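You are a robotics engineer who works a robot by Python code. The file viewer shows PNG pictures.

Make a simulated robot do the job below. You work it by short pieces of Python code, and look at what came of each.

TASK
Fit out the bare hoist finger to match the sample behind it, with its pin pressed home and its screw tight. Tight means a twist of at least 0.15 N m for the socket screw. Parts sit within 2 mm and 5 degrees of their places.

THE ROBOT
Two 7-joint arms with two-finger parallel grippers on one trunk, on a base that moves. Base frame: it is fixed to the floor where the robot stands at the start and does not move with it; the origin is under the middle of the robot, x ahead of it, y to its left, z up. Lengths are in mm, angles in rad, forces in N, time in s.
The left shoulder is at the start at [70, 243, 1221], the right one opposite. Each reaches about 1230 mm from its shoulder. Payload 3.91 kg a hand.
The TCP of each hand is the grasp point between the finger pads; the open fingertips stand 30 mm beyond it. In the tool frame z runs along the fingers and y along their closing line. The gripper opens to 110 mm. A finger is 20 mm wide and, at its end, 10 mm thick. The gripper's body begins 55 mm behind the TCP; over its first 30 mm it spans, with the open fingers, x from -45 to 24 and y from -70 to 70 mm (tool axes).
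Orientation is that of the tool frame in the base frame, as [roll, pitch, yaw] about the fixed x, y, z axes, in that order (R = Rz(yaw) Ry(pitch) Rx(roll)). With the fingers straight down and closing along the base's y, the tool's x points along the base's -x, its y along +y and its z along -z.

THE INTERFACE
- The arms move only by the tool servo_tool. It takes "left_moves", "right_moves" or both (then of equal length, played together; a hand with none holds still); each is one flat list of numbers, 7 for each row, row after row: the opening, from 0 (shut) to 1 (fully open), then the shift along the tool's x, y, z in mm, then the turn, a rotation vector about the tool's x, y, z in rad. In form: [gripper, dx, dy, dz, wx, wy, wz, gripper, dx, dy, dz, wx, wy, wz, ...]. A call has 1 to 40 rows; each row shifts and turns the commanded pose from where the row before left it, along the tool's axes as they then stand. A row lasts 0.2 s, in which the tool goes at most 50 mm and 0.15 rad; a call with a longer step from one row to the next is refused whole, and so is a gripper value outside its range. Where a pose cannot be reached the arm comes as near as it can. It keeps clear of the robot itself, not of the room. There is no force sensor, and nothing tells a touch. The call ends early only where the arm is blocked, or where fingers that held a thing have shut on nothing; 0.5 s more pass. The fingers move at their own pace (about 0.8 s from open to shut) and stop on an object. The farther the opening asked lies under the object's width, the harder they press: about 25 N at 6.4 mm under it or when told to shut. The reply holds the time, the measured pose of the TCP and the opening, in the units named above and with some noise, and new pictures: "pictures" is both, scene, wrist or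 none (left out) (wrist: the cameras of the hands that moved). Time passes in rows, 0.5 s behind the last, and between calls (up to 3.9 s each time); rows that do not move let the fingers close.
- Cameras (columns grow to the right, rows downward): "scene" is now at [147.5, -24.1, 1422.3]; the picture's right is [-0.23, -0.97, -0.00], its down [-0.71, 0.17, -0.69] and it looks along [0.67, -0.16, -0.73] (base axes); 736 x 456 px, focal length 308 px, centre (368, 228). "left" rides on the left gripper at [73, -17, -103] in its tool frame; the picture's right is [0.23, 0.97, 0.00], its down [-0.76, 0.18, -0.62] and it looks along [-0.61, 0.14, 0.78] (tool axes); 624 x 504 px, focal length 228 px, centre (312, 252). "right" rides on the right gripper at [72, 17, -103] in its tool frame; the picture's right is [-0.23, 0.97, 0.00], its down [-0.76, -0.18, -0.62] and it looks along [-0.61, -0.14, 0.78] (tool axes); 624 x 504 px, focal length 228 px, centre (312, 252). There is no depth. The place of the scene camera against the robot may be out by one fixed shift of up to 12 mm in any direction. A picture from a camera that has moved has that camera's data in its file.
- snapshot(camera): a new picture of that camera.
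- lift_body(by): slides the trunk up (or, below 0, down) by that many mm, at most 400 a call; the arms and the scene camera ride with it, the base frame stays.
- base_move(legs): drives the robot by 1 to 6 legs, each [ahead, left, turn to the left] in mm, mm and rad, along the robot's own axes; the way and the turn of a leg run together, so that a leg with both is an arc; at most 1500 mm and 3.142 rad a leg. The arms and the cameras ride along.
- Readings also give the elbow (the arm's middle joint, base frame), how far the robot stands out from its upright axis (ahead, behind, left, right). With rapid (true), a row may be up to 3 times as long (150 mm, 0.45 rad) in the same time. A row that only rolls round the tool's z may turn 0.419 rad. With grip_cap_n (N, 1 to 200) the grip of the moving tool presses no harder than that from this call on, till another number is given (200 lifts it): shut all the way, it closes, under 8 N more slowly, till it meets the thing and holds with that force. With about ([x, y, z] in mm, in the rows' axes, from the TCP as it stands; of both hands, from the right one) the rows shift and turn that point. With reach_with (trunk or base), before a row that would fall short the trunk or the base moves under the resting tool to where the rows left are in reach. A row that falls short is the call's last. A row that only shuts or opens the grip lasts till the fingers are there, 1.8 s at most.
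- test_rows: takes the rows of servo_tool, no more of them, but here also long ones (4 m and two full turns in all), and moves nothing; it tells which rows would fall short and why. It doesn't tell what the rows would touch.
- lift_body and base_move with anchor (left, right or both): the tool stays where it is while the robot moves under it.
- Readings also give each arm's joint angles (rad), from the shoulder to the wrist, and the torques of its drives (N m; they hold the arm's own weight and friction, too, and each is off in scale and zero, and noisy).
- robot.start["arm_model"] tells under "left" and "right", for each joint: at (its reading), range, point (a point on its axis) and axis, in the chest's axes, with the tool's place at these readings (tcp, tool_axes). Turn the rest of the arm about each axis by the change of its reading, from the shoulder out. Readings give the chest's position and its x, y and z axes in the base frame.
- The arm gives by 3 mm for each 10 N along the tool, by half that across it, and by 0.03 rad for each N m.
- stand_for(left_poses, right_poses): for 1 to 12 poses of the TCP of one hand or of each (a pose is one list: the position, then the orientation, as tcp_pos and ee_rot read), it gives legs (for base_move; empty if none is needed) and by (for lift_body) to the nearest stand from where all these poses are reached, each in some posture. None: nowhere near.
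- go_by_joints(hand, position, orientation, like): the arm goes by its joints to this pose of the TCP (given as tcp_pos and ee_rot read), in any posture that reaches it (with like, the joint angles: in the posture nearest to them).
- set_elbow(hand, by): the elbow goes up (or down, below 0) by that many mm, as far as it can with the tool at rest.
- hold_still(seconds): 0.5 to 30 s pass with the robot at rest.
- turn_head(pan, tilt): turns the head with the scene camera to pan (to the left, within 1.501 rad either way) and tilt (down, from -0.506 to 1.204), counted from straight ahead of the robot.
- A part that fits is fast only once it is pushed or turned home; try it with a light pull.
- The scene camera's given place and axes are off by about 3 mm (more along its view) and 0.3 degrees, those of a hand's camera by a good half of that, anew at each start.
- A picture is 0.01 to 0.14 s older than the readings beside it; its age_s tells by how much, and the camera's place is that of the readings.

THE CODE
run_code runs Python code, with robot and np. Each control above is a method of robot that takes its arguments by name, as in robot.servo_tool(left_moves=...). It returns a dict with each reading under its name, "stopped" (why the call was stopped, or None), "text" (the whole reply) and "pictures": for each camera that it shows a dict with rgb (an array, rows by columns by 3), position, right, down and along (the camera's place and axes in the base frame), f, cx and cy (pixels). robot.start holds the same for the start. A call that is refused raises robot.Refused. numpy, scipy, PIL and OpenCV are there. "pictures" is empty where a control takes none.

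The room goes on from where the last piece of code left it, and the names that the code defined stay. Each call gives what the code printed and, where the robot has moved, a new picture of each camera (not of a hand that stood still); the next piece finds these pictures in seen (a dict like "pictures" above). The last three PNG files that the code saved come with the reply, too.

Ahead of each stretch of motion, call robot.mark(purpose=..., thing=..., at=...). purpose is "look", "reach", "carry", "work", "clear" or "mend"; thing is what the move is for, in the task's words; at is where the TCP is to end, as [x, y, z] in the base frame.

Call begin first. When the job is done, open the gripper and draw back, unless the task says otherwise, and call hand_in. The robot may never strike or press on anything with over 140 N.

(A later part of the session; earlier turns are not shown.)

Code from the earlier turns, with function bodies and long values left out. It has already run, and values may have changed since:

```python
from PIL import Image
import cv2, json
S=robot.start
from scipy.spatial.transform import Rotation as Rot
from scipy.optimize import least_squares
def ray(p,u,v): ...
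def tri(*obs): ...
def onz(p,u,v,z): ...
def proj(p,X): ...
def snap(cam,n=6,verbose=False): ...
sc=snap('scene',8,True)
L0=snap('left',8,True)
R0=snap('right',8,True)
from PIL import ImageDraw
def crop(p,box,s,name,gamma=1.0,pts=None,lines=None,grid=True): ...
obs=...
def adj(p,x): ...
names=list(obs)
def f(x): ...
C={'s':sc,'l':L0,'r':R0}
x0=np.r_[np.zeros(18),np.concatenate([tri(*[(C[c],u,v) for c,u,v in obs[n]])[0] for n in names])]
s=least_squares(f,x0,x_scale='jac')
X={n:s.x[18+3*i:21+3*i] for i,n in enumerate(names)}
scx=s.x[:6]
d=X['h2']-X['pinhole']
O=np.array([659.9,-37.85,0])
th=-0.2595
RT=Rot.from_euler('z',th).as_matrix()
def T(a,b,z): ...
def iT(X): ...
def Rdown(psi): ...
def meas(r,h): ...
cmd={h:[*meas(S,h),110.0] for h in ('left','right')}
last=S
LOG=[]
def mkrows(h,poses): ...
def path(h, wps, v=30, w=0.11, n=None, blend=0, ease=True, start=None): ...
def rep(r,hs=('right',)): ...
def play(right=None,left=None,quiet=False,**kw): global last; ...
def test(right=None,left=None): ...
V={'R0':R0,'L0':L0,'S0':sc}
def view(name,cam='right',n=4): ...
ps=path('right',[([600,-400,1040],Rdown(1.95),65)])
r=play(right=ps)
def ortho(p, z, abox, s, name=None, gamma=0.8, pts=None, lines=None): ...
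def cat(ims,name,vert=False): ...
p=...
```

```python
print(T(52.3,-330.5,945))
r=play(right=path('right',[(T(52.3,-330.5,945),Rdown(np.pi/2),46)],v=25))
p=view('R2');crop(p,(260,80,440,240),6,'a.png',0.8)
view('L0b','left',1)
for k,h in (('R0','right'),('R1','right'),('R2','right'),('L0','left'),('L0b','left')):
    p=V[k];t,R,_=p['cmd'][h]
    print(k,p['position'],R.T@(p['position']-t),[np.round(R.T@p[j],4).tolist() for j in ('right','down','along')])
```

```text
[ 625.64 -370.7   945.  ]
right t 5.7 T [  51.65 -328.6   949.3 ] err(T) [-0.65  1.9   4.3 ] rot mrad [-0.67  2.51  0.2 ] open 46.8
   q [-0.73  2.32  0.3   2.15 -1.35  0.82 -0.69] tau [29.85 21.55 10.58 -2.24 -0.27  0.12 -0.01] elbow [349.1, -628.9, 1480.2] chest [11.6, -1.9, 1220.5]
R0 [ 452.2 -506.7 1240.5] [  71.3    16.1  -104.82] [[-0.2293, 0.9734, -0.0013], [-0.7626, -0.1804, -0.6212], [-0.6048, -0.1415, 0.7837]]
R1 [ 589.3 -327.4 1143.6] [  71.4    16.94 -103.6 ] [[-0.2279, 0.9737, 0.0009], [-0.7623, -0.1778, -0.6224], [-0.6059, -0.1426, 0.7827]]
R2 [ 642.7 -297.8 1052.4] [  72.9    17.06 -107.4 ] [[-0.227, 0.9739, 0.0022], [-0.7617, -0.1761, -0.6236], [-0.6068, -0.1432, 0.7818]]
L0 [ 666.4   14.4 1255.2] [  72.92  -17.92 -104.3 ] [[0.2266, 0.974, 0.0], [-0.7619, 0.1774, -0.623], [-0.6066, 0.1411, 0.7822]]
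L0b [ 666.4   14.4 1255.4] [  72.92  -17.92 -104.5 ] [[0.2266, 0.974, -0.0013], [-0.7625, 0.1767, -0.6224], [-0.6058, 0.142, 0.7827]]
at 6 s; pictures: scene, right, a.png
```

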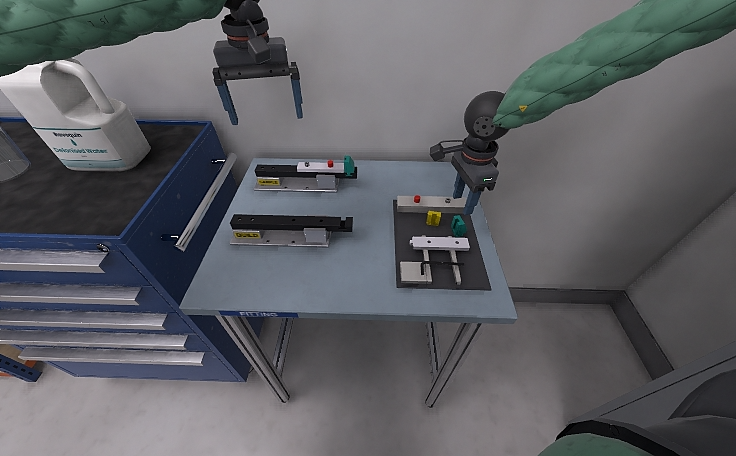

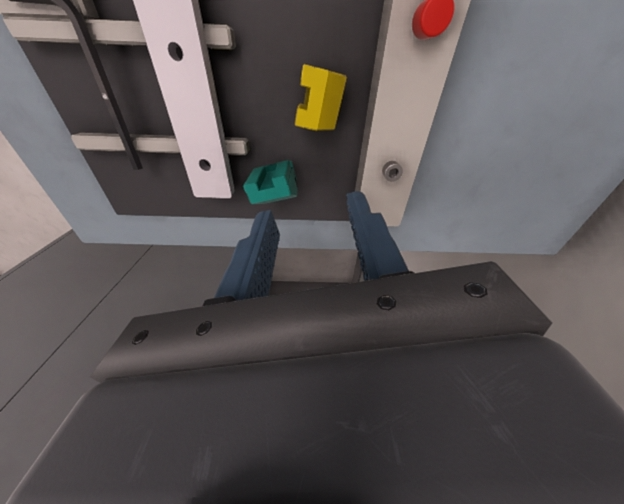

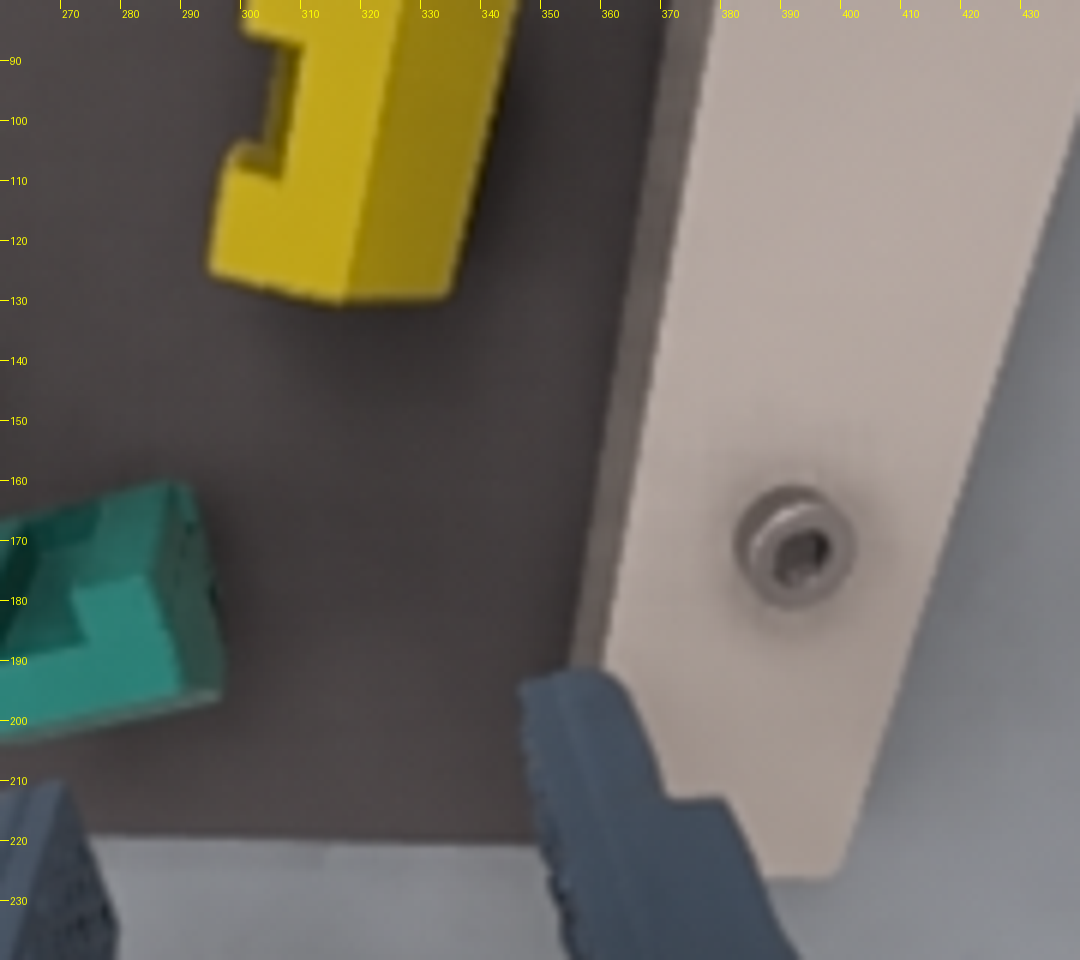

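```python
print(r['text'])
crop(V['R2'],(225,140,325,240),10,'a.png',0.7)
s2=view('S2','scene',4)
cat([crop(V['S0'],(420,170,490,250),8,None,0.7),crop(s2,(420,170,490,250),8,None,0.7)],'b.png')
R1,R2=V['R1'],V['R2']
print('screw',tri((R1,399.3,138.7),(R2,393.5,172.5)))
print('ph2',tri((R1,270.8,71.8),(R2,205,165)),tri((R0,380+274/4,491/4),(R2,205,165)))
print('ph1',tri((R0,380+455/4,497/4),(R2,175.5,51)))
print('y2',tri((R0,455,175.3),(R2,294.6,125.5)),tri((R1,353,70.5),(R2,294.6,125.5)))
t,R=meas(r,'right')
print([proj(R2,t+R@np.array([10,y,z])) for y in (-23.4,23.4) for z in (30,)])
```

```text
time_s: 5.7
left_tcp_pos: [739.3, 32.7, 1151.2]
left_ee_rot: [3.14, -0.001, -3.14]
left_opening: 110.1
left_joint angles: [1.689, 0.555, -1.48, 1.812, -1.442, 1.693, -1.871]
left_joint torques: [33.48, -1.46, 21.53, -1.39, 0.03, 0.13, 0.36]
left_elbow: [546.8, 495.8, 1285.1]
right_tcp_pos: [625.5, -368.7, 949.3]
right_ee_rot: [-3.139, 0.0, 1.571]
right_opening: 46.8
right_joint angles: [-0.73, 2.323, 0.297, 2.145, -1.353, 0.822, -0.686]
right_joint torques: [29.85, 21.55, 10.58, -2.24, -0.27, 0.12, -0.01]
right_elbow: [349.1, -628.9, 1480.2]
right joints allow a turn about the tool's z of: [3.84, -2.269]
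trunk travel left (down, up): [-666.0, 274.0]
robot x, y, heading: [1.2, 0.9, -0.002]
stands out: [794.0, 270.0, 572.0, 733.0]
chest position: [11.6, -1.9, 1220.5]
chest axes: [[1.0, 0.0001, -0.0095], [0.0, 1.0, 0.0018], [0.0095, -0.0018, 1.0]]
head pan, tilt: [-0.23, 0.803]
screw (array([ 687.4 , -368.93,  883.93]), [0.13, 0.13])
ph2 (array([ 552.  , -333.74,  878.83]), [0.17, 0.17]) (array([ 551.09, -333.41,  877.95]), [0.51, 0.51])
ph1 (array([ 567.52, -271.2 ,  877.91]), [0.45, 0.45])
y2 (array([ 625.12, -321.08,  892.19]), [0.73, 0.73]) (array([ 624.93, -322.22,  886.5 ]), [0.24, 0.24])
[array([272.36, 206.28]), array([344.68, 190.57])]
at 6 s; pictures: a.png, b.png
```

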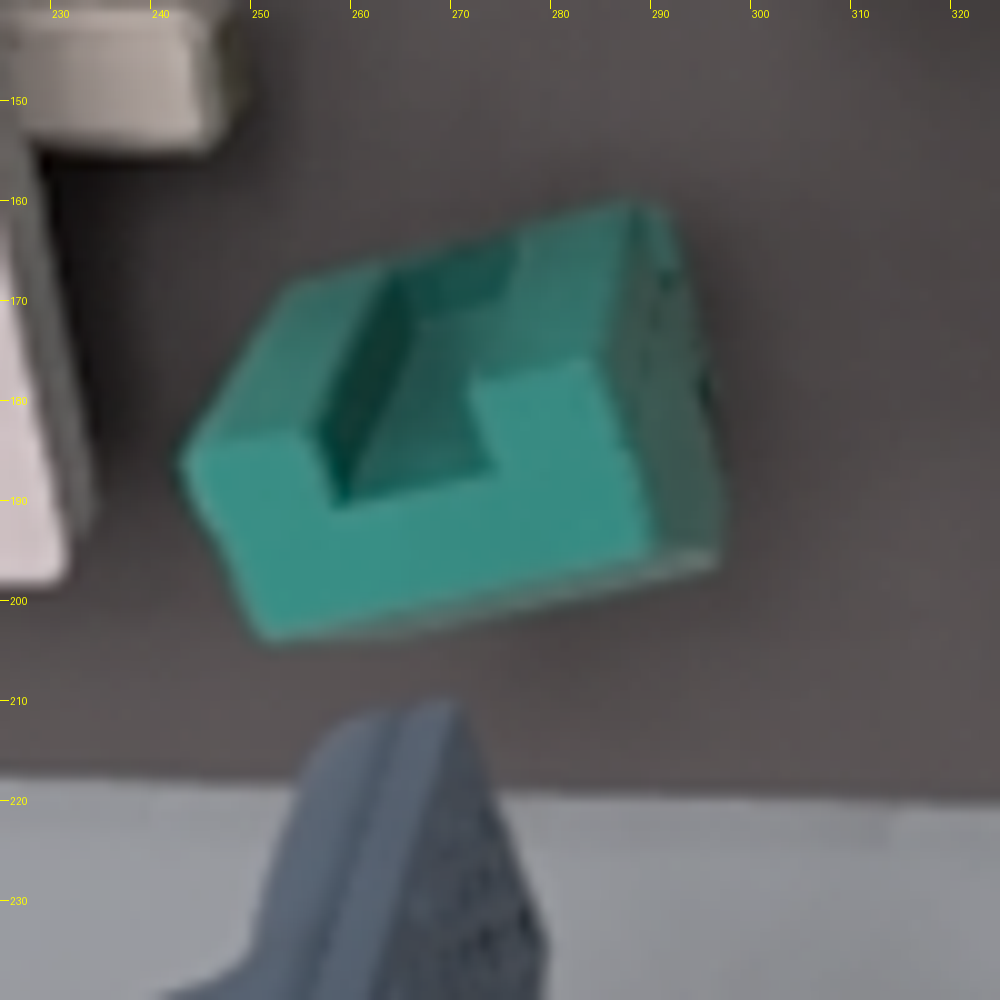

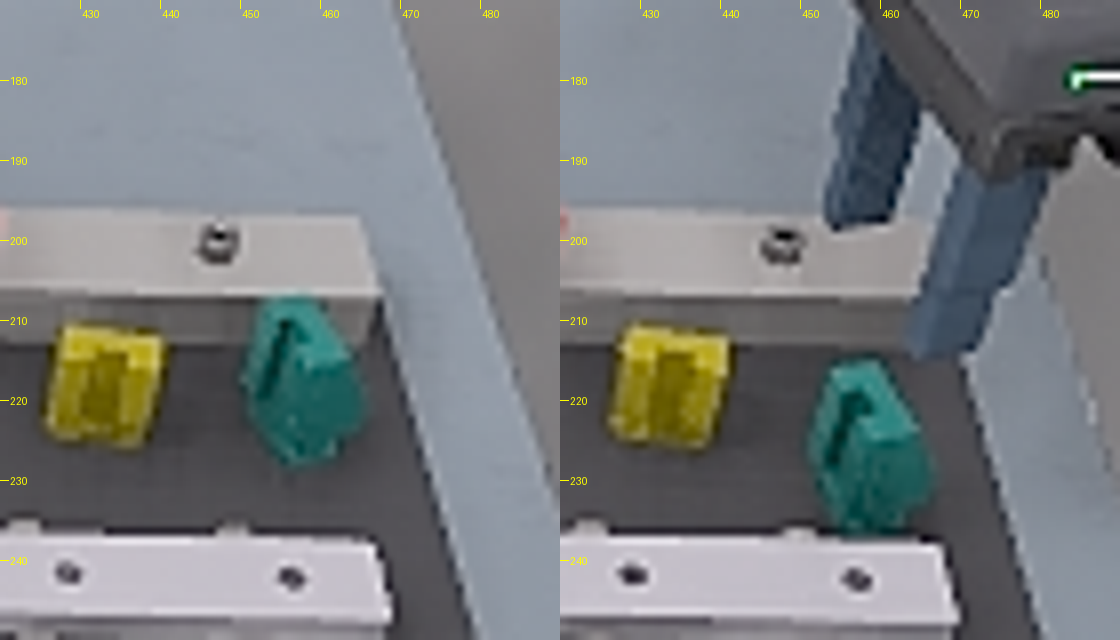

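```python
def hold(s=0.5,hs=('right',),quiet=False):
    global last
    last=robot.hold_still(seconds=s);LOG.append((last,{h:list(cmd[h]) for h in cmd}))
    if not quiet: rep(last,hs)
    return last
def caminfo(k,h='right'):
    p=V[k];t,R,_=p['cmd'][h]
    print(k,p['position'],R.T@(p['position']-t),[np.round(R.T@p[j],4).tolist() for j in ('right','down','along')])
for i in range(2):
    hold(0.5);view('R2%s'%'bc'[i]);caminfo('R2%s'%'bc'[i])
cat([ortho(V[k],899,(-10,50,-360,-305),11) for k in ('R2','R2c')],'a.png')
def shift(a,b,box):
    x0,y0,x1,y1=box
    A=np.float32(np.mean(V[a]['rgb'],2)[y0:y1,x0:x1]);B=np.float32(np.mean(V[b]['rgb'],2)[y0:y1,x0:x1])
    w=np.eye(2,3,dtype=np.float32)
    return cv2.findTransformECC(A,B,w,cv2.MOTION_TRANSLATION,(3,100,1e-6),None,1)[1][:,2]
for a,b in (('R2','R2b'),('R2b','R2c')):
    for box,X_ in (((370,150,415,195),[687.4,-368.9,883.9]),((155,30,195,70),[567.5,-271.2,877.9])):
        print(a,b,shift(a,b,box),proj(V[b],X_)-proj(V[a],X_))
```

```text
right t 6.2 T [  51.84 -328.55  949.2 ] err(T) [-0.46  1.95  4.2 ] rot mrad [-0.67  2.51  0.2 ] open 46.8
   q [-0.73  2.32  0.3   2.15 -1.35  0.82 -0.69] tau [30.9  20.2  10.88 -2.74 -0.1   0.13 -0.11] elbow [349.1, -628.9, 1480.2] chest [11.7, -1.9, 1220.5]
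R2b [ 643.  -297.7 1052.2] [  73.     17.36 -107.2 ] [[-0.2268, 0.9739, 0.0025], [-0.7616, -0.1758, -0.6238], [-0.6069, -0.1434, 0.7817]]
right t 6.7 T [  51.74 -328.57  949.3 ] err(T) [-0.56  1.93  4.3 ] rot mrad [-0.67  2.51  0.2 ] open 46.8
   q [-0.73  2.32  0.3   2.15 -1.35  0.82 -0.69] tau [30.85 20.22 10.23 -2.2  -0.26  0.2  -0.15] elbow [349.1, -628.9, 1480.2] chest [11.6, -1.9, 1220.5]
R2c [ 642.9 -297.7 1052.3] [  73.     17.26 -107.3 ] [[-0.2268, 0.974, 0.0024], [-0.7617, -0.1759, -0.6237], [-0.6069, -0.1433, 0.7817]]
R2 R2b [ 0.13 -0.02] [-0.28  0.27]
R2 R2b [0.32 0.08] [-0.43  0.26]
R2b R2c [ 0.01 -0.08] [ 0.08 -0.05]
R2b R2c [ 0.17 -0.04] [ 0.19 -0.01]
at 7 s; pictures: scene, a.png
```

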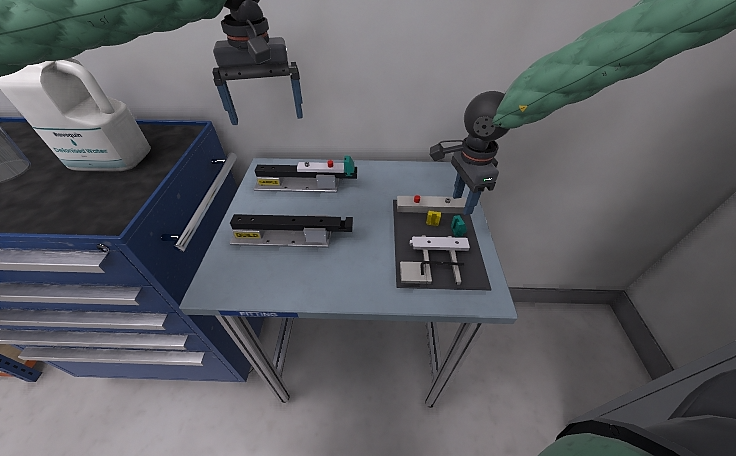

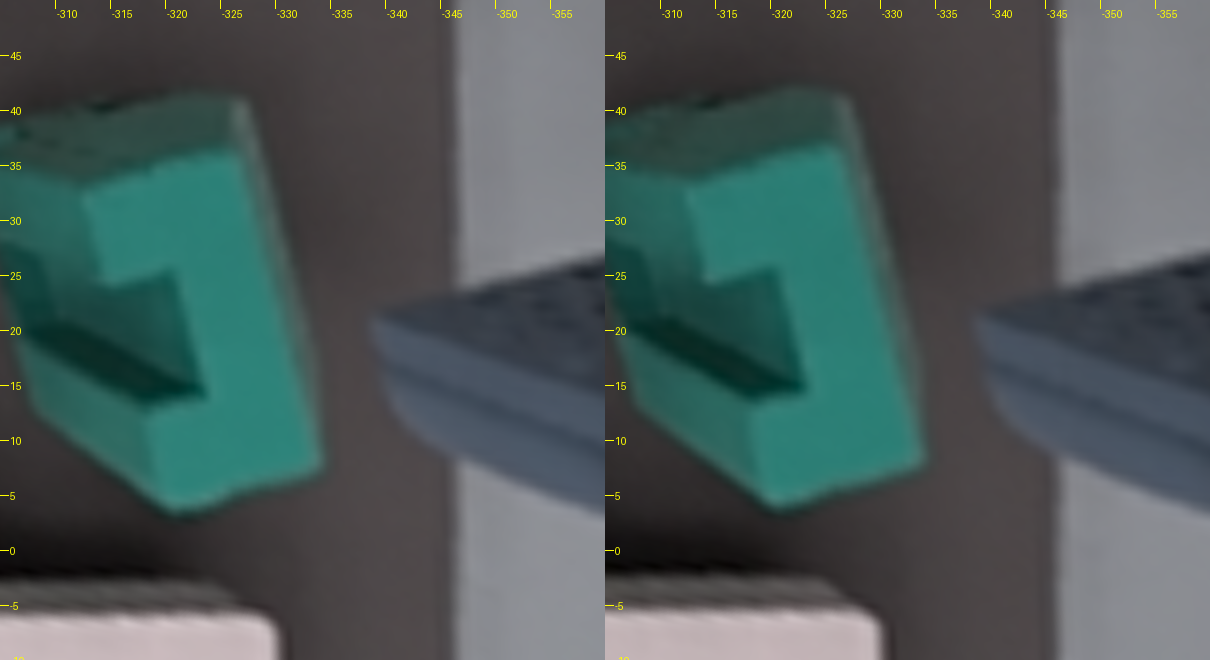

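```python
robot.mark(purpose='reach',thing='green tip',at=T(21.3,-326.9,906).tolist())
r=play(right=path('right',[(T(21.3,-327.5,937),Rdown(np.pi/2),41)],v=10))
hold(0.5,quiet=True)
p=view('R3');caminfo('R3');crop(p,(260,140,370,240),10,'a.png',0.7)
cat([ortho(V[k],899,(-10,50,-355,-300),11) for k in ('R2c','R3')],'b.png')
```

```text
right t 8.4 T [  21.69 -325.27  938.8 ] err(T) [0.39 2.23 1.8 ] rot mrad [1.01 3.99 0.21] open 40.9
   q [-0.72  2.33  0.27  2.21 -1.41  0.79 -0.62] tau [30.43 20.28  9.76 -1.76 -0.09  0.35  0.  ] elbow [350.0, -628.6, 1483.4] chest [11.7, -1.7, 1220.5]
R3 [ 614.3 -287.5 1044.3] [  72.35   17.85 -107.3 ] [[-0.2268, 0.974, 0.0034], [-0.7639, -0.1756, -0.621], [-0.6042, -0.1434, 0.7838]]
at 9 s; pictures: scene, right, a.png, b.png
```

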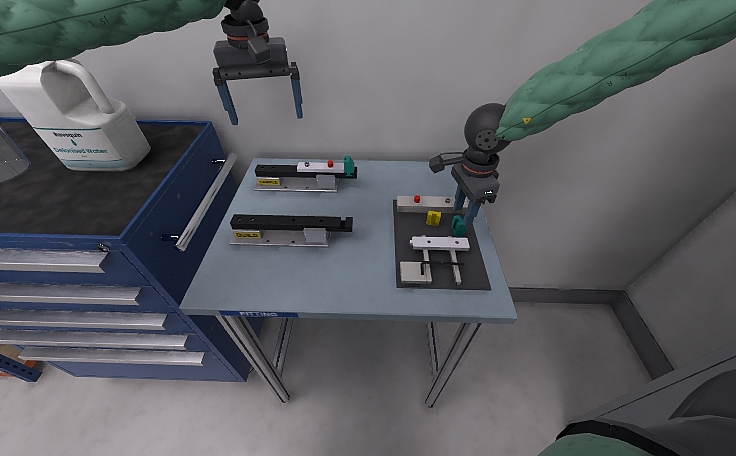

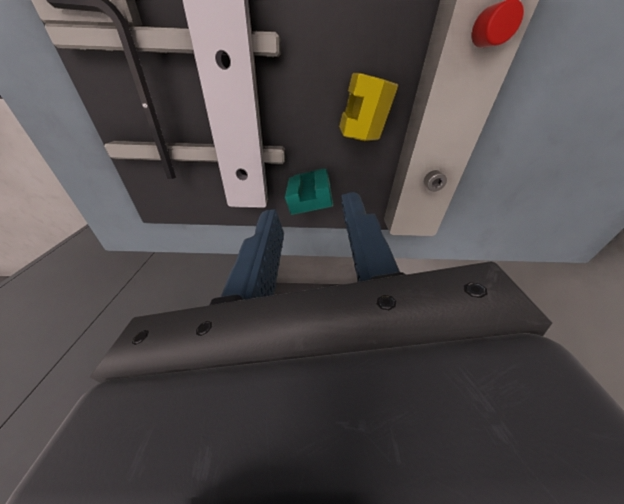

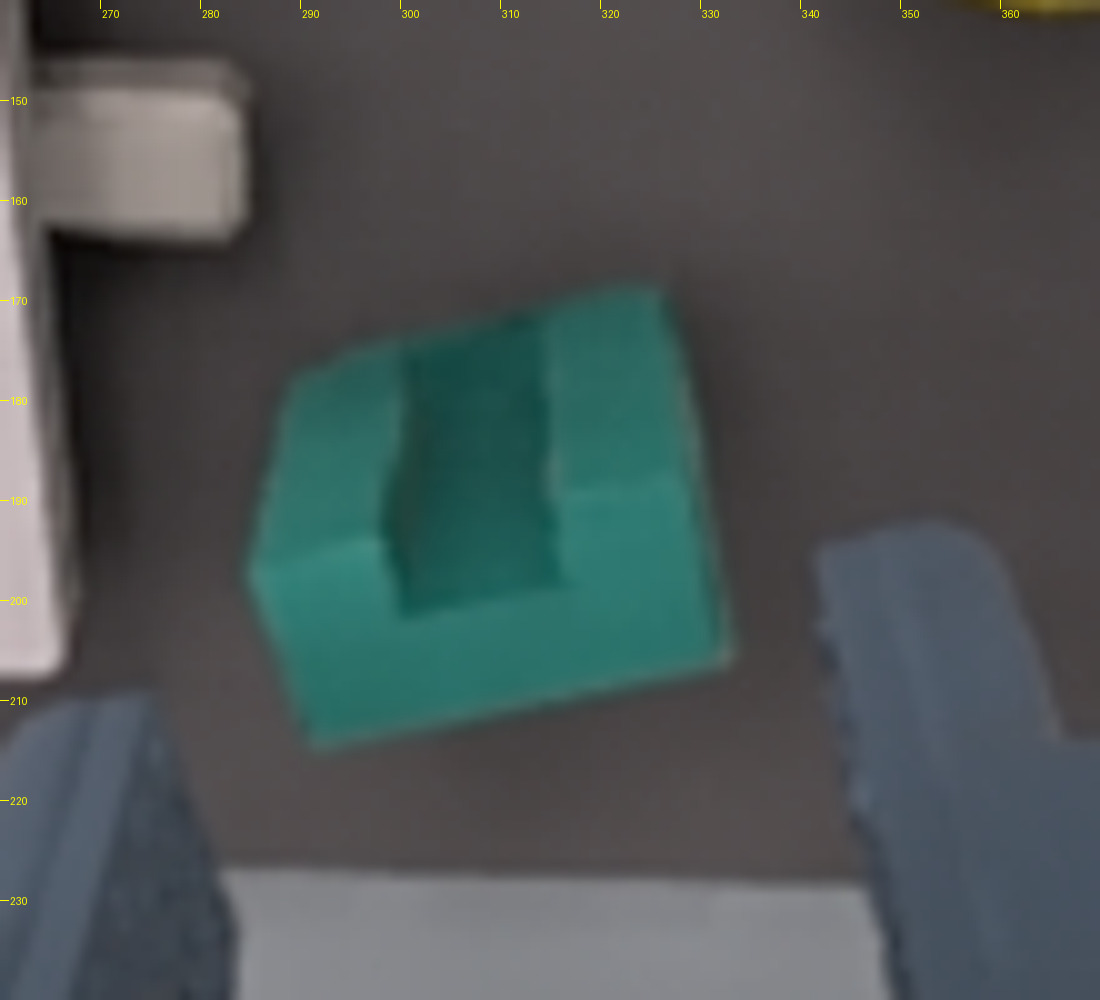

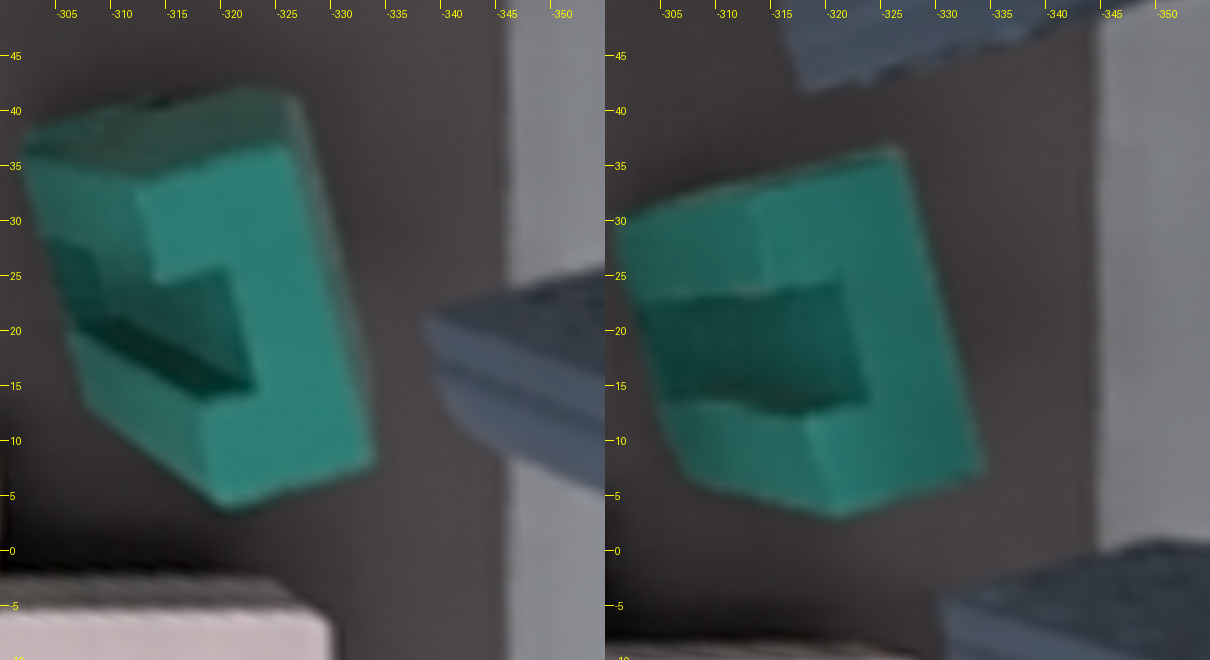

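```python
ps=path('right',[(T(21.3,-327.5,904),None,None)],v=10)
r=play(right=ps+[ps[-1]]*3)
p=view('R4');caminfo('R4');crop(p,(250,160,380,280),8,'a.png',0.7)
```

```text
right t 10.7 T [  20.28 -326.99  905.8 ] err(T) [-1.02  0.51  1.8 ] rot mrad [1.01 3.99 0.21] open 40.9
   q [-0.79  2.34  0.27  2.19 -1.46  0.74 -0.57] tau [30.91 18.56  8.82 -1.19 -0.22  0.2  -0.03] elbow [368.2, -622.6, 1465.9] chest [11.6, -1.8, 1220.5]
R4 [ 613.8 -287.8 1010.2] [  72.05   17.35 -106.2 ] [[-0.2261, 0.9741, 0.0021], [-0.7636, -0.1759, -0.6213], [-0.6049, -0.1421, 0.7835]]
at 11 s; pictures: scene, right, a.png
```

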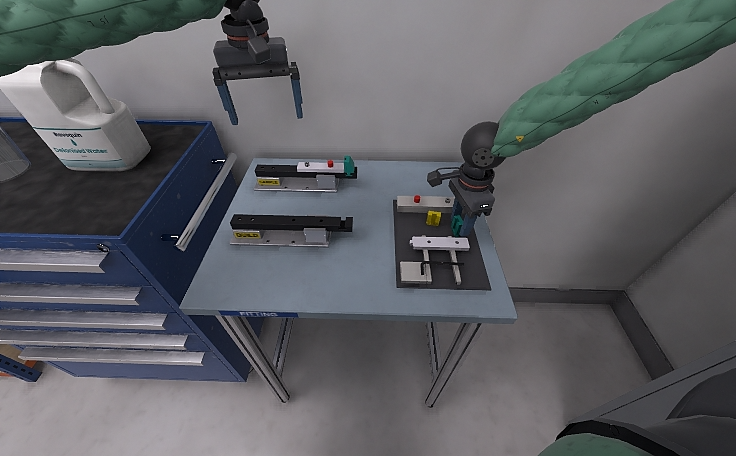

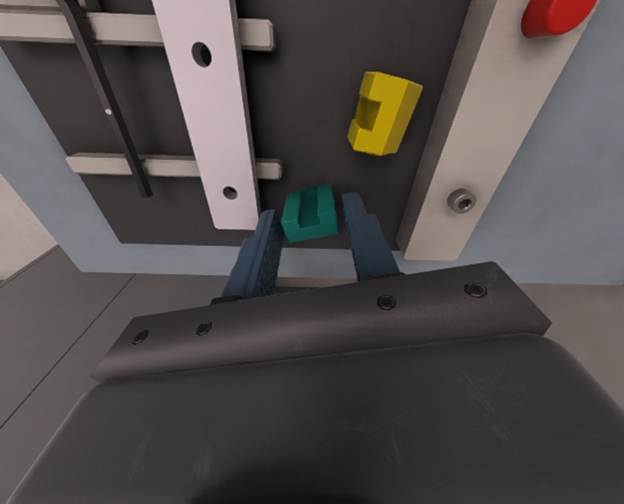

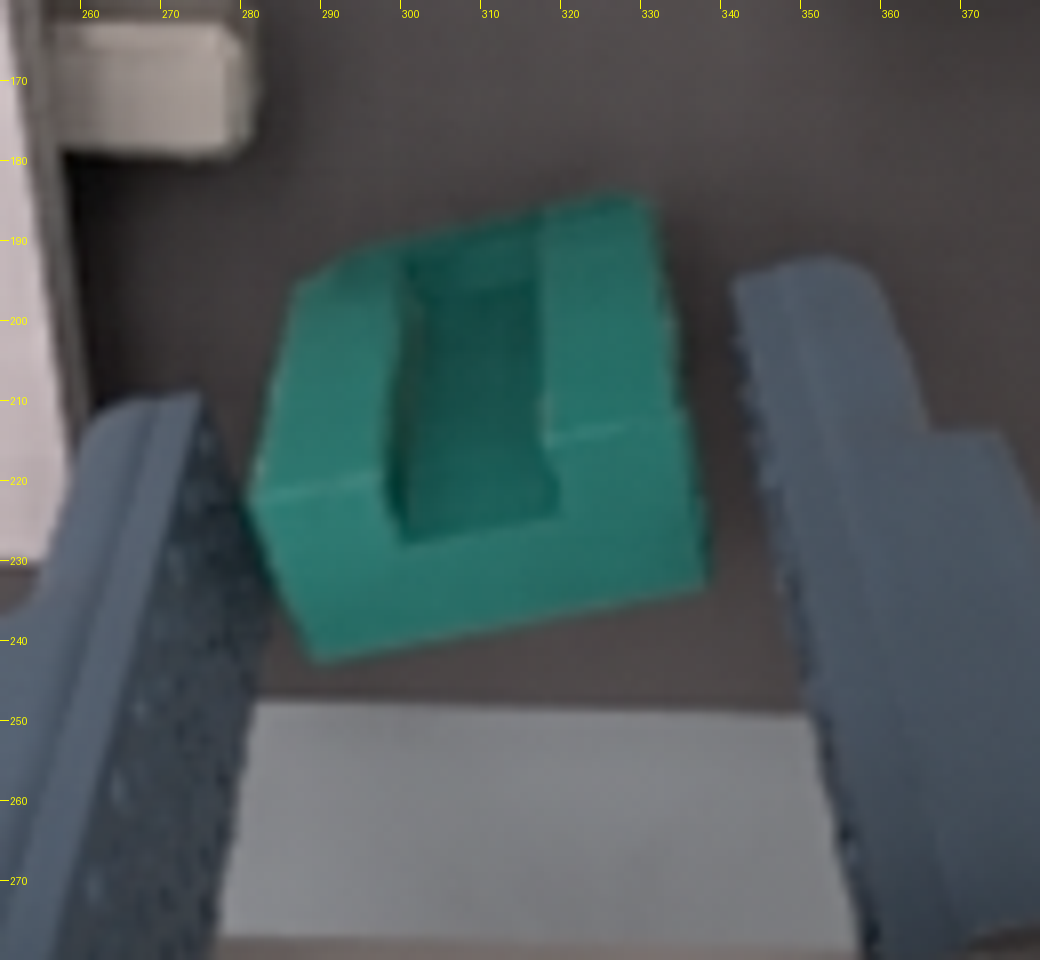

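```python
def grip(g,h='right',**kw):
    return play(**{h:[(cmd[h][0],cmd[h][1],g)]},**kw)
r=grip(0)
p=view('R5');caminfo('R5');crop(p,(250,160,380,280),8,'a.png',0.7)
def Rtilt(phi,al):
    z=np.array([np.sin(al)*np.cos(phi),np.sin(al)*np.sin(phi),-np.cos(al)]);x=np.array([-np.cos(al)*np.cos(phi),-np.cos(al)*np.sin(phi),-np.sin(al)])
    return np.array([x,np.cross(z,x),z]).T
def camat(h,t,R):
    k={'left':([72.9,-17.5,-104.2],[0.2266,0.974,0],[-0.762,0.177,-0.623],[-0.6063,0.1415,0.7824]),
       'right':([71.3,17,-103.8],[-0.2275,0.9738,0],[-0.762,-0.178,-0.6225],[-0.606,-0.142,0.7827])}[h]
    return dict(position=t+R@k[0],right=R@k[1],down=R@k[2],along=R@k[3],f=228.2,cx=312,cy=252)
for (a,b,z,ph,al) in [(-150,50,975,-40,55),(-150,50,985,-50,50),(-150,40,975,-55,55)]:
    t,R=T(a,b,z),Rtilt(th+np.radians(ph),np.radians(al));c=camat('left',t,R)
    print(iT(c['position']),proj(c,[T(-15,-50,900),T(0,0,916),T(0,64,916),T(0,64,970),T(185,-50,900)]).tolist())
    test(left=path('left',[(t,R,None)]))
```

```text
right t 11.3 T [  20.47 -326.53  906.1 ] err(T) [-0.83  0.97  2.1 ] rot mrad [ 2.6  -1.99  0.2 ] open 29.0
   q [-0.79  2.34  0.27  2.2  -1.48  0.74 -0.56] tau [30.53 19.2   8.29 -0.74 -0.4   0.13 -0.15] elbow [369.2, -622.1, 1467.4] chest [11.6, -1.8, 1220.5]
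R5 [ 613.7 -288.6 1010.1] [  71.25   17.25 -106.1 ] [[-0.227, 0.9739, -0.0016], [-0.7617, -0.1785, -0.6228], [-0.6068, -0.1402, 0.7824]]
[-258.67  118.34  975.05] [[314.00100410306777, 181.3371552313236], [352.0569639276686, 199.10372079234338], [406.9757340906136, 202.70678151624816], [396.75522910946955, 252.02562510157438], [365.33387717141846, 213.0158717888844]]
every row is in reach
[-244.83  135.79  996.13] [[334.6232052716285, 190.13961680315066], [372.80778304094224, 204.14841825480545], [430.14518334044317, 201.91505088527185], [421.94992937992754, 253.95092510961598], [393.6552358758599, 225.37040848856]]
every row is in reach
[-237.28  134.13  975.05] [[354.20763345992845, 186.93121753429125], [394.91389776806636, 202.9837617725972], [459.48213530511657, 203.3321324226037], [446.94828110668146, 260.7293566578951], [419.23540970389763, 219.36027286824262]]
every row is in reach
at 11 s; pictures: scene, right, a.png
```

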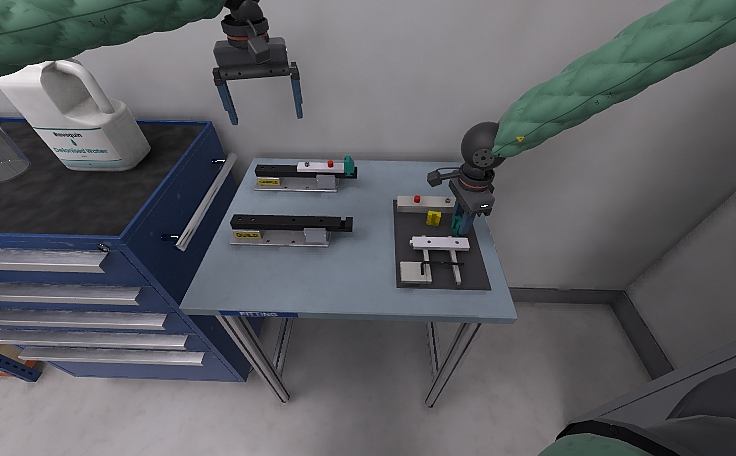

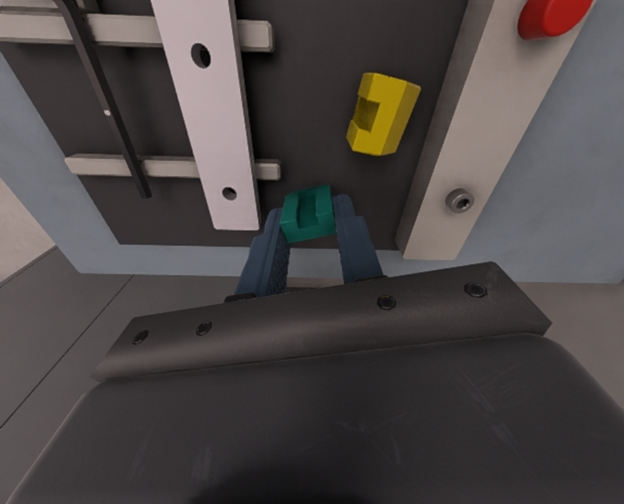

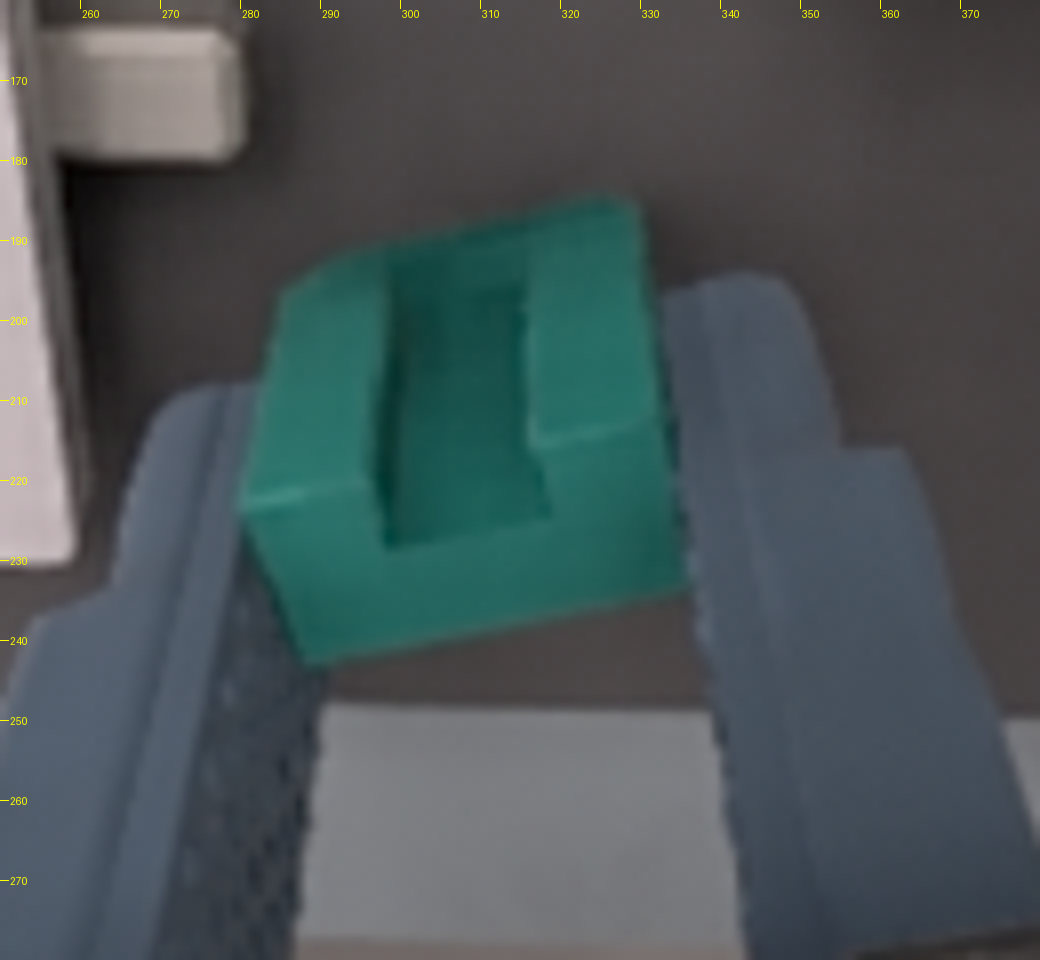

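```python
sa=adj(sc,scx)
print('cab',tri((sa,121,237),(L0,612,120)));zc=tri((sa,121,237),(L0,612,120))[0][2]
print(onz(sa,211,122,zc),onz(sa,0,233,zc),'jug',onz(sa,70,171,zc),onz(sa,135,168,zc),'beaker',onz(sa,10,180,zc))
print('table',[iT(onz(sa,*uv,851)) for uv in ((181,306),(516,317),(466,162),(253,158))])
ortho(L0,908,(-35,35,-85,85),7,'a.png',0.5)
for (a,b,z,ph,al) in [(-160,-30,985,-50,60),(-150,-10,985,-48,60)]:
    t,R=T(a,b,z),Rtilt(th+np.radians(ph),np.radians(al));c=camat('left',t,R)
    print(iT(c['position']),np.round(proj(c,[T(-15,-50,900),T(0,0,916),T(0,64,916),T(0,64,970),T(185,-50,900)])).tolist())
    pl=path('left',[(t,R,None)],n=18)
    pr=path('right',[(T(21,-327,975),None,None),(T(-55,-120,975),Rdown(np.pi/2+th),None),(T(-55,-47,965),None,None)],n=18,blend=1)
    test(left=pl,right=pr)
```

```text
cab (array([633.8 , 337.83, 975.65]), [0.13, 0.13])
[1063.74  221.62  975.65] [698.   566.76 975.65] jug [890.77 519.18 975.65] [868.79 373.1  975.65] beaker [883.44 638.23 975.65]
table [array([-194.68,  263.73,  851.  ]), array([-199.4 , -405.98,  851.  ]), array([ 327.78, -407.7 ,  851.  ]), array([330.16, 267.99, 851.  ])]
[-254.84   55.8   973.97] [[409.0, 167.0], [462.0, 188.0], [558.0, 192.0], [535.0, 260.0], [451.0, 203.0]]
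right hand would fall short: row 18 (row 18: joint 1, 2 at its end (1 is at the shoulder); short by 9.0 mm and 0.0 rad; another posture of the arm reaches the last pose; with reach_with the robot looks for a place from which the rows are in reach)
[-247.78   72.44  973.97] [[382.0, 164.0], [431.0, 184.0], [515.0, 188.0], [495.0, 253.0], [430.0, 200.0]]
right hand would fall short: row 18 (row 18: joint 1, 2 at its end (1 is at the shoulder); short by 9.0 mm and 0.0 rad; another posture of the arm reaches the last pose; with reach_with the robot looks for a place from which the rows are in reach)
at 11 s; pictures: scene, a.png
```

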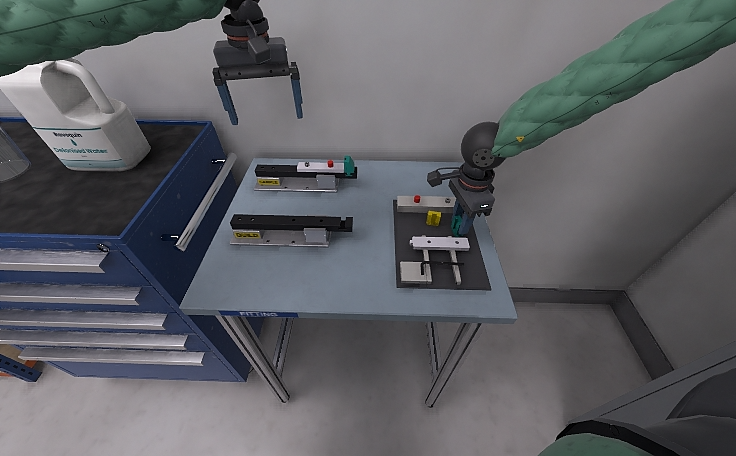

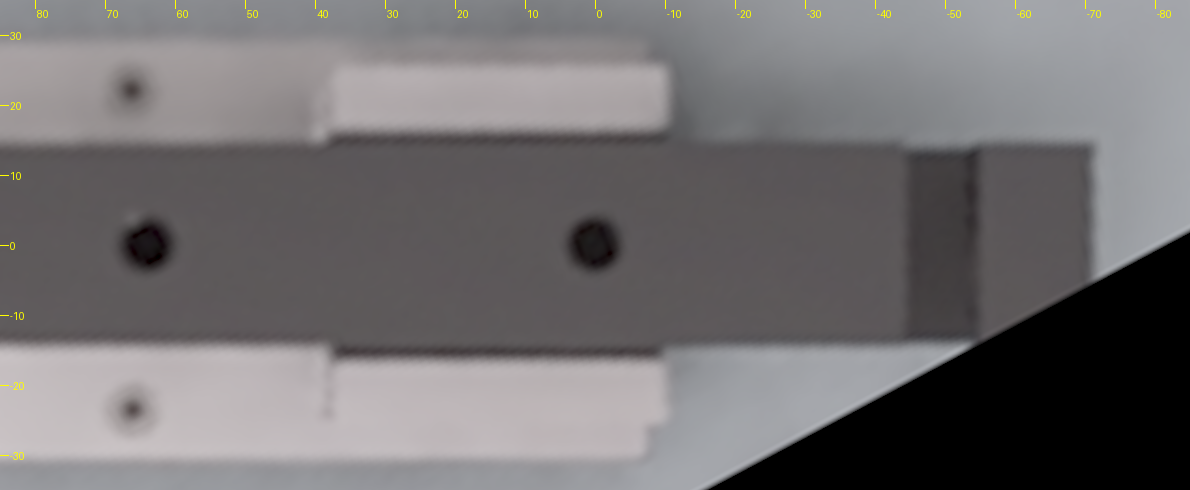

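```python
AM=S['arm_model']
def fk(h,q,chest=None,full=False):
    m=AM[h];R=np.eye(3);t=np.zeros(3);P=[];A=[]
    for i in range(7):
        p=np.array(m['point'][i]);a=np.array(m['axis'][i]);a=a/np.linalg.norm(a)
        P.append(R@p+t);A.append(R@a)
        Ri=Rot.from_rotvec(a*(q[i]-m['at'][i])).as_matrix()
        t=t+R@(p-Ri@p);R=R@Ri
    tcp=R@np.array(m['tcp'])+t;Rt=R@np.array(m['tool_axes']).T
    c,C=chest if chest is not None else (np.array(last['chest position']),np.array(last['chest axes']).T)
    tcp=C@tcp+c;Rt=C@Rt;P=np.array(P)@C.T+c;A=np.array(A)@C.T
    if full:
        J=np.vstack([np.cross(A,tcp-P).T,A.T]);return tcp,Rt,P,J
    return tcp,Rt
print(fk('right',last['right_joint angles'])[0],last['right_tcp_pos'])
def ik(h,t,R,q0,chest,wm=1.0):
    rg=np.array(AM[h]['range']);q0=np.clip(q0,rg[:,0]+1e-3,rg[:,1]-1e-3)
    def f(q):
        a,B=fk(h,q,chest);mg=np.minimum(q-rg[:,0],rg[:,1]-q)
        return np.r_[a-t,300*Rot.from_matrix(B@R.T).as_rotvec(),0.3*(q-q0),wm*5*np.maximum(0,0.35-mg)]
    s=least_squares(f,q0,bounds=(rg[:,0],rg[:,1]));q=s.x
    return q,np.linalg.norm(s.fun[:6]),np.minimum(q-rg[:,0],rg[:,1]-q).min()
q0=np.array(last['right_joint angles']);c0=np.array(last['chest position']);C0=np.array(last['chest axes']).T
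for dx,dy,dz in [(0,200,0),(0,260,0),(0,320,0),(0,260,-100),(0,260,100)]:
    ch=(c0+[dx,dy,dz],C0);print(dx,dy,dz)
    for n,t,R in [('slot',T(-45,-47,950),Rdown(np.pi/2+th)),('screw',T(0,64,948),Rdown(np.pi/2+th)),('plate',T(-30,-275,900),Rdown(-np.pi/2+th+2*np.pi)),('scrw0',T(111,-313,910),Rdown(np.pi/2+th)),('key',T(-84,-272,895),Rdown(np.pi/2+th))]:
        q,e,m=ik('right',t,R,q0 if n!='plate' else q0+[0,0,0,0,0,0,2.5],ch);print('  ',n,q,round(e,1),round(m,2),fk('right',q,ch,True)[2][3])
    q,e,m=ik('left',T(-160,-30,985),Rtilt(th+np.radians(-50),np.radians(60)),np.array(last['left_joint angles']),ch);print('   left',q,round(e,1),round(m,2),fk('left',q,ch,True)[2][3])
```

```text
[ 588.94 -355.79  911.92] [595.9, -358.7, 906.1]
0 200 0
   slot [-0.91  2.32  0.57  2.2  -1.46  0.94 -0.19] 0.0 0.24 [ 396.02 -421.55 1431.42]
   screw [-1.06  2.51  0.74  2.03 -1.38  0.96 -0.15] 0.0 0.06 [ 478.66 -340.   1419.33]
   plate [-0.6   2.22 -0.04  2.14 -1.41  0.7   2.52] 0.0 0.35 [ 285.23 -473.87 1468.44]
   scrw0 [-0.8   2.12  0.25  1.8  -1.27  0.9  -0.9 ] 0.0 0.35 [ 306.64 -495.92 1399.93]
   key [-0.54  2.2  -0.12  2.25 -1.54  0.68 -0.5 ] 0.0 0.26 [ 265.01 -480.64 1473.06]
   left [ 0.8   0.31 -1.23  2.29 -2.68  1.15 -2.59] 0.0 0.18 [458.59 573.47 863.59]
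0 260 0
   slot [-0.84  2.24  0.47  2.18 -1.45  0.94 -0.31] 0.0 0.32 [ 354.7  -392.88 1431.95]
   screw [-1.01  2.43  0.66  2.04 -1.37  0.95 -0.25] 0.0 0.14 [ 446.42 -316.77 1423.89]
   plate [-0.53  2.19 -0.15  2.07 -1.33  0.69  2.35] 0.0 0.37 [ 261.52 -423.42 1470.83]
   scrw0 [-0.78  2.06  0.23  1.72 -1.25  0.95 -1.02] 0.0 0.37 [ 282.31 -453.98 1382.42]
   key [-0.46  2.19 -0.25  2.18 -1.44  0.64 -0.69] 0.0 0.33 [ 240.38 -425.95 1481.25]
   left [ 0.94  0.22 -1.36  2.2  -2.72  1.12 -2.43] 0.0 0.14 [509.31 587.41 911.54]
0 320 0
   slot [-0.72  2.22  0.31  2.16 -1.41  0.89 -0.45] 0.0 0.35 [ 320.69 -345.91 1448.31]
   screw [-0.95  2.36  0.58  2.03 -1.36  0.94 -0.35] 0.0 0.2 [ 413.03 -289.01 1426.8 ]
   plate [-0.47  2.15 -0.23  1.99 -1.26  0.7   2.18] 0.0 0.41 [ 236.93 -377.2  1463.34]
   scrw0 [-0.78  2.01  0.23  1.62 -1.24  0.99 -1.14] 0.0 0.37 [ 263.45 -407.59 1364.38]
   key [-0.39  2.17 -0.35  2.1  -1.35  0.65 -0.88] 0.0 0.4 [ 215.36 -376.   1478.84]
   left [ 1.09  0.13 -1.49  2.1  -2.74  1.07 -2.27] 0.0 0.12 [552.64 595.73 972.12]
0 260 -100
   slot [-0.66  2.22  0.49  2.2  -1.29  1.07 -0.39] 0.0 0.32 [ 306.39 -401.72 1370.27]
   screw [-0.91  2.36  0.77  2.05 -1.27  1.11 -0.3 ] 0.0 0.2 [ 406.91 -341.78 1348.53]
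   plate [-0.3   2.22 -0.21  2.1  -1.19  0.83  2.25] 0.0 0.35 [ 200.61 -417.32 1416.24]
   scrw0 [-0.58  2.05  0.2   1.74 -1.21  1.1  -1.04] 0.0 0.52 [ 243.57 -457.26 1315.3 ]
   key [-0.2   2.22 -0.31  2.22 -1.27  0.8  -0.82] 0.0 0.29 [ 169.08 -419.58 1424.82]
   left [ 1.3   0.22 -1.45  2.24 -2.56  1.1  -2.17] 0.0 0.28 [589.25 586.49 981.02]
0 260 100
   slot [-1.    2.34  0.4   2.13 -1.59  0.76 -0.21] 0.0 0.16 [ 414.29 -360.61 1502.11]
   screw [-1.13  2.5   0.6   1.99 -1.48  0.8  -0.18] 0.0 0.02 [ 489.02 -288.09 1481.84]
   plate [-0.8   2.11 -0.    2.   -1.52  0.64  2.47] 0.0 0.35 [ 298.55 -443.64 1490.28]
   scrw0 [-0.96  2.24  0.1   1.65 -1.07  0.65 -1.1 ] 0.0 0.2 [ 369.3  -403.59 1485.51]
   key [-0.74  2.1  -0.1   2.11 -1.66  0.61 -0.54] 0.0 0.4 [ 280.73 -449.55 1496.78]
   left [ 0.65  0.23 -1.28  2.12 -2.83  1.04 -2.67] 0.0 0.04 [403.67 589.93 900.8 ]
at 11 s; pictures: none, as the robot has not moved
```

```python
def track(h,q,poses,ch):
    mm=9;ee=0
    for t,R,_ in poses:
        q,e,m=ik(h,t,R,q,ch,wm=0.05);mm=min(mm,m);ee=max(ee,e)
    return q,round(ee,1),round(mm,2),fk(h,q,ch,True)[2][3]
for dx,dy,dh in [(0,0,0.4),(0,0,0.5),(0,100,0.3)]:
    Rz=Rot.from_euler('z',dh).as_matrix();ch=(Rz@c0+[dx,dy,0],Rz@C0);print(dx,dy,dh)
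    st={h:(Rz@cmd[h][0]+[dx,dy,0],Rz@cmd[h][1],0) for h in cmd}
    print(' after',iT(st['right'][0]),iT(st['left'][0]))
    for n,t,R in [('slot',T(-45,-47,950),Rdown(np.pi/2+th)),('screw',T(0,64,948),Rdown(np.pi/2+th)),('plate',T(-30,-275,900),Rdown(np.pi/2+th)),('scrw0',T(111,-313,910),Rdown(np.pi/2+th)),('key',T(-84,-272,895),Rdown(np.pi/2+th))]:
        print('  ',n,*track('right',q0,path('right',[(t,R,None)],start=st['right'],n=4),ch))
    for (a,b,z,ph,al) in [(-160,-30,985,-50,60),(-160,-30,985,-55,52),(-160,-30,985,-50,45)]:
        print('   left',*track('left',np.array(last['left_joint angles']),path('left',[(T(a,b,z),Rtilt(th+np.radians(ph),np.radians(al)),None)],start=st['left'],n=10),ch))
```

```text
0 0 0.4
 after [ 44.35 -51.68 904.  ] [ -83.15  346.06 1151.  ]
   slot [-0.74  2.31  0.35  2.36 -1.53  0.84  0.27] 0.0 0.16 [ 570.05 -443.42 1473.69]
   screw [-0.9   2.47  0.53  2.14 -1.37  0.84  0.2 ] 0.0 0.09 [ 617.89 -348.46 1467.45]
   plate [-0.29  2.18 -0.45  2.43 -1.73  0.63 -0.02] 0.0 0.08 [ 444.62 -564.5  1496.39]
   scrw0 [-0.27  2.14 -0.44  2.13 -1.37  0.69 -0.49] 0.0 0.32 [ 438.53 -580.87 1479.54]
   key [-0.58  2.57 -0.46  2.51 -2.26  0.21  0.66] 8.7 0.0 [ 531.13 -371.46 1574.63]
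   left [ 1.25  0.43 -1.61  2.3  -2.37  0.67 -2.59] 0.0 0.2 [ 339.47  615.33 1056.85]
   left [ 1.33  0.4  -1.62  2.27 -2.13  0.74 -2.76] 0.0 0.24 [ 360.64  607.9  1093.6 ]
   left [ 1.34  0.36 -1.6   2.28 -2.15  0.91 -2.65] 0.0 0.24 [ 376.7   591.93 1100.32]
0 0 0.5
 after [ 32.8   16.99 904.  ] [-133.77  400.02 1151.  ]
   slot [-0.61  2.23  0.17  2.4  -1.56  0.83  0.29] 0.0 0.11 [ 577.21 -439.77 1478.36]
   screw [-0.82  2.37  0.41  2.19 -1.4   0.83  0.23] 0.0 0.2 [ 629.37 -348.53 1469.2 ]
   plate [-0.19  2.24 -0.68  2.46 -1.78  0.52  0.01] 0.0 0.06 [ 465.98 -519.64 1527.84]
   scrw0 [-0.15  2.2  -0.68  2.16 -1.32  0.58 -0.54] 0.0 0.29 [ 459.12 -538.24 1512.43]
   key [-0.55  2.55 -0.62  2.51 -2.58  0.15  0.94] 19.4 0.0 [ 556.6  -335.75 1576.22]
   left [ 1.26  0.33 -1.62  2.25 -2.31  0.65 -2.66] 0.0 0.24 [ 315.59  610.5  1058.01]
   left [ 1.35  0.3  -1.64  2.22 -2.07  0.71 -2.82] 0.0 0.18 [ 338.15  603.54 1101.12]
   left [ 1.35  0.26 -1.62  2.23 -2.1   0.89 -2.71] 0.0 0.28 [ 352.03  588.22 1102.93]
0 100 0.3
 after [ 23.32 -24.5  904.  ] [ -63.82  383.98 1151.  ]
   slot [-0.67  2.26  0.25  2.35 -1.52  0.83  0.07] 0.0 0.17 [ 497.37 -428.13 1474.98]
   screw [-0.87  2.42  0.48  2.16 -1.38  0.84  0.06] 0.0 0.15 [ 566.23 -337.82 1466.09]
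   plate [-0.26  2.2  -0.52  2.33 -1.59  0.58 -0.33] 0.0 0.18 [ 378.1  -502.7  1507.98]
   scrw0 [-0.27  2.08 -0.41  2.02 -1.31  0.76 -0.71] 0.0 0.34 [ 377.29 -536.03 1456.22]
   key [-0.25  2.21 -0.57  2.44 -1.77  0.56 -0.15] 0.0 0.07 [ 373.24 -502.67 1511.97]
   left [ 1.25  0.3  -1.63  2.27 -2.57  0.79 -2.36] 0.0 0.23 [ 436.08  622.82 1051.26]
   left [ 1.31  0.28 -1.62  2.24 -2.31  0.83 -2.53] 0.0 0.26 [ 451.78  614.94 1083.41]
   left [ 1.37  0.24 -1.63  2.24 -2.28  0.97 -2.43] 0.0 0.27 [ 469.23  595.46 1109.14]
at 11 s; pictures: none, as the robot has not moved
```

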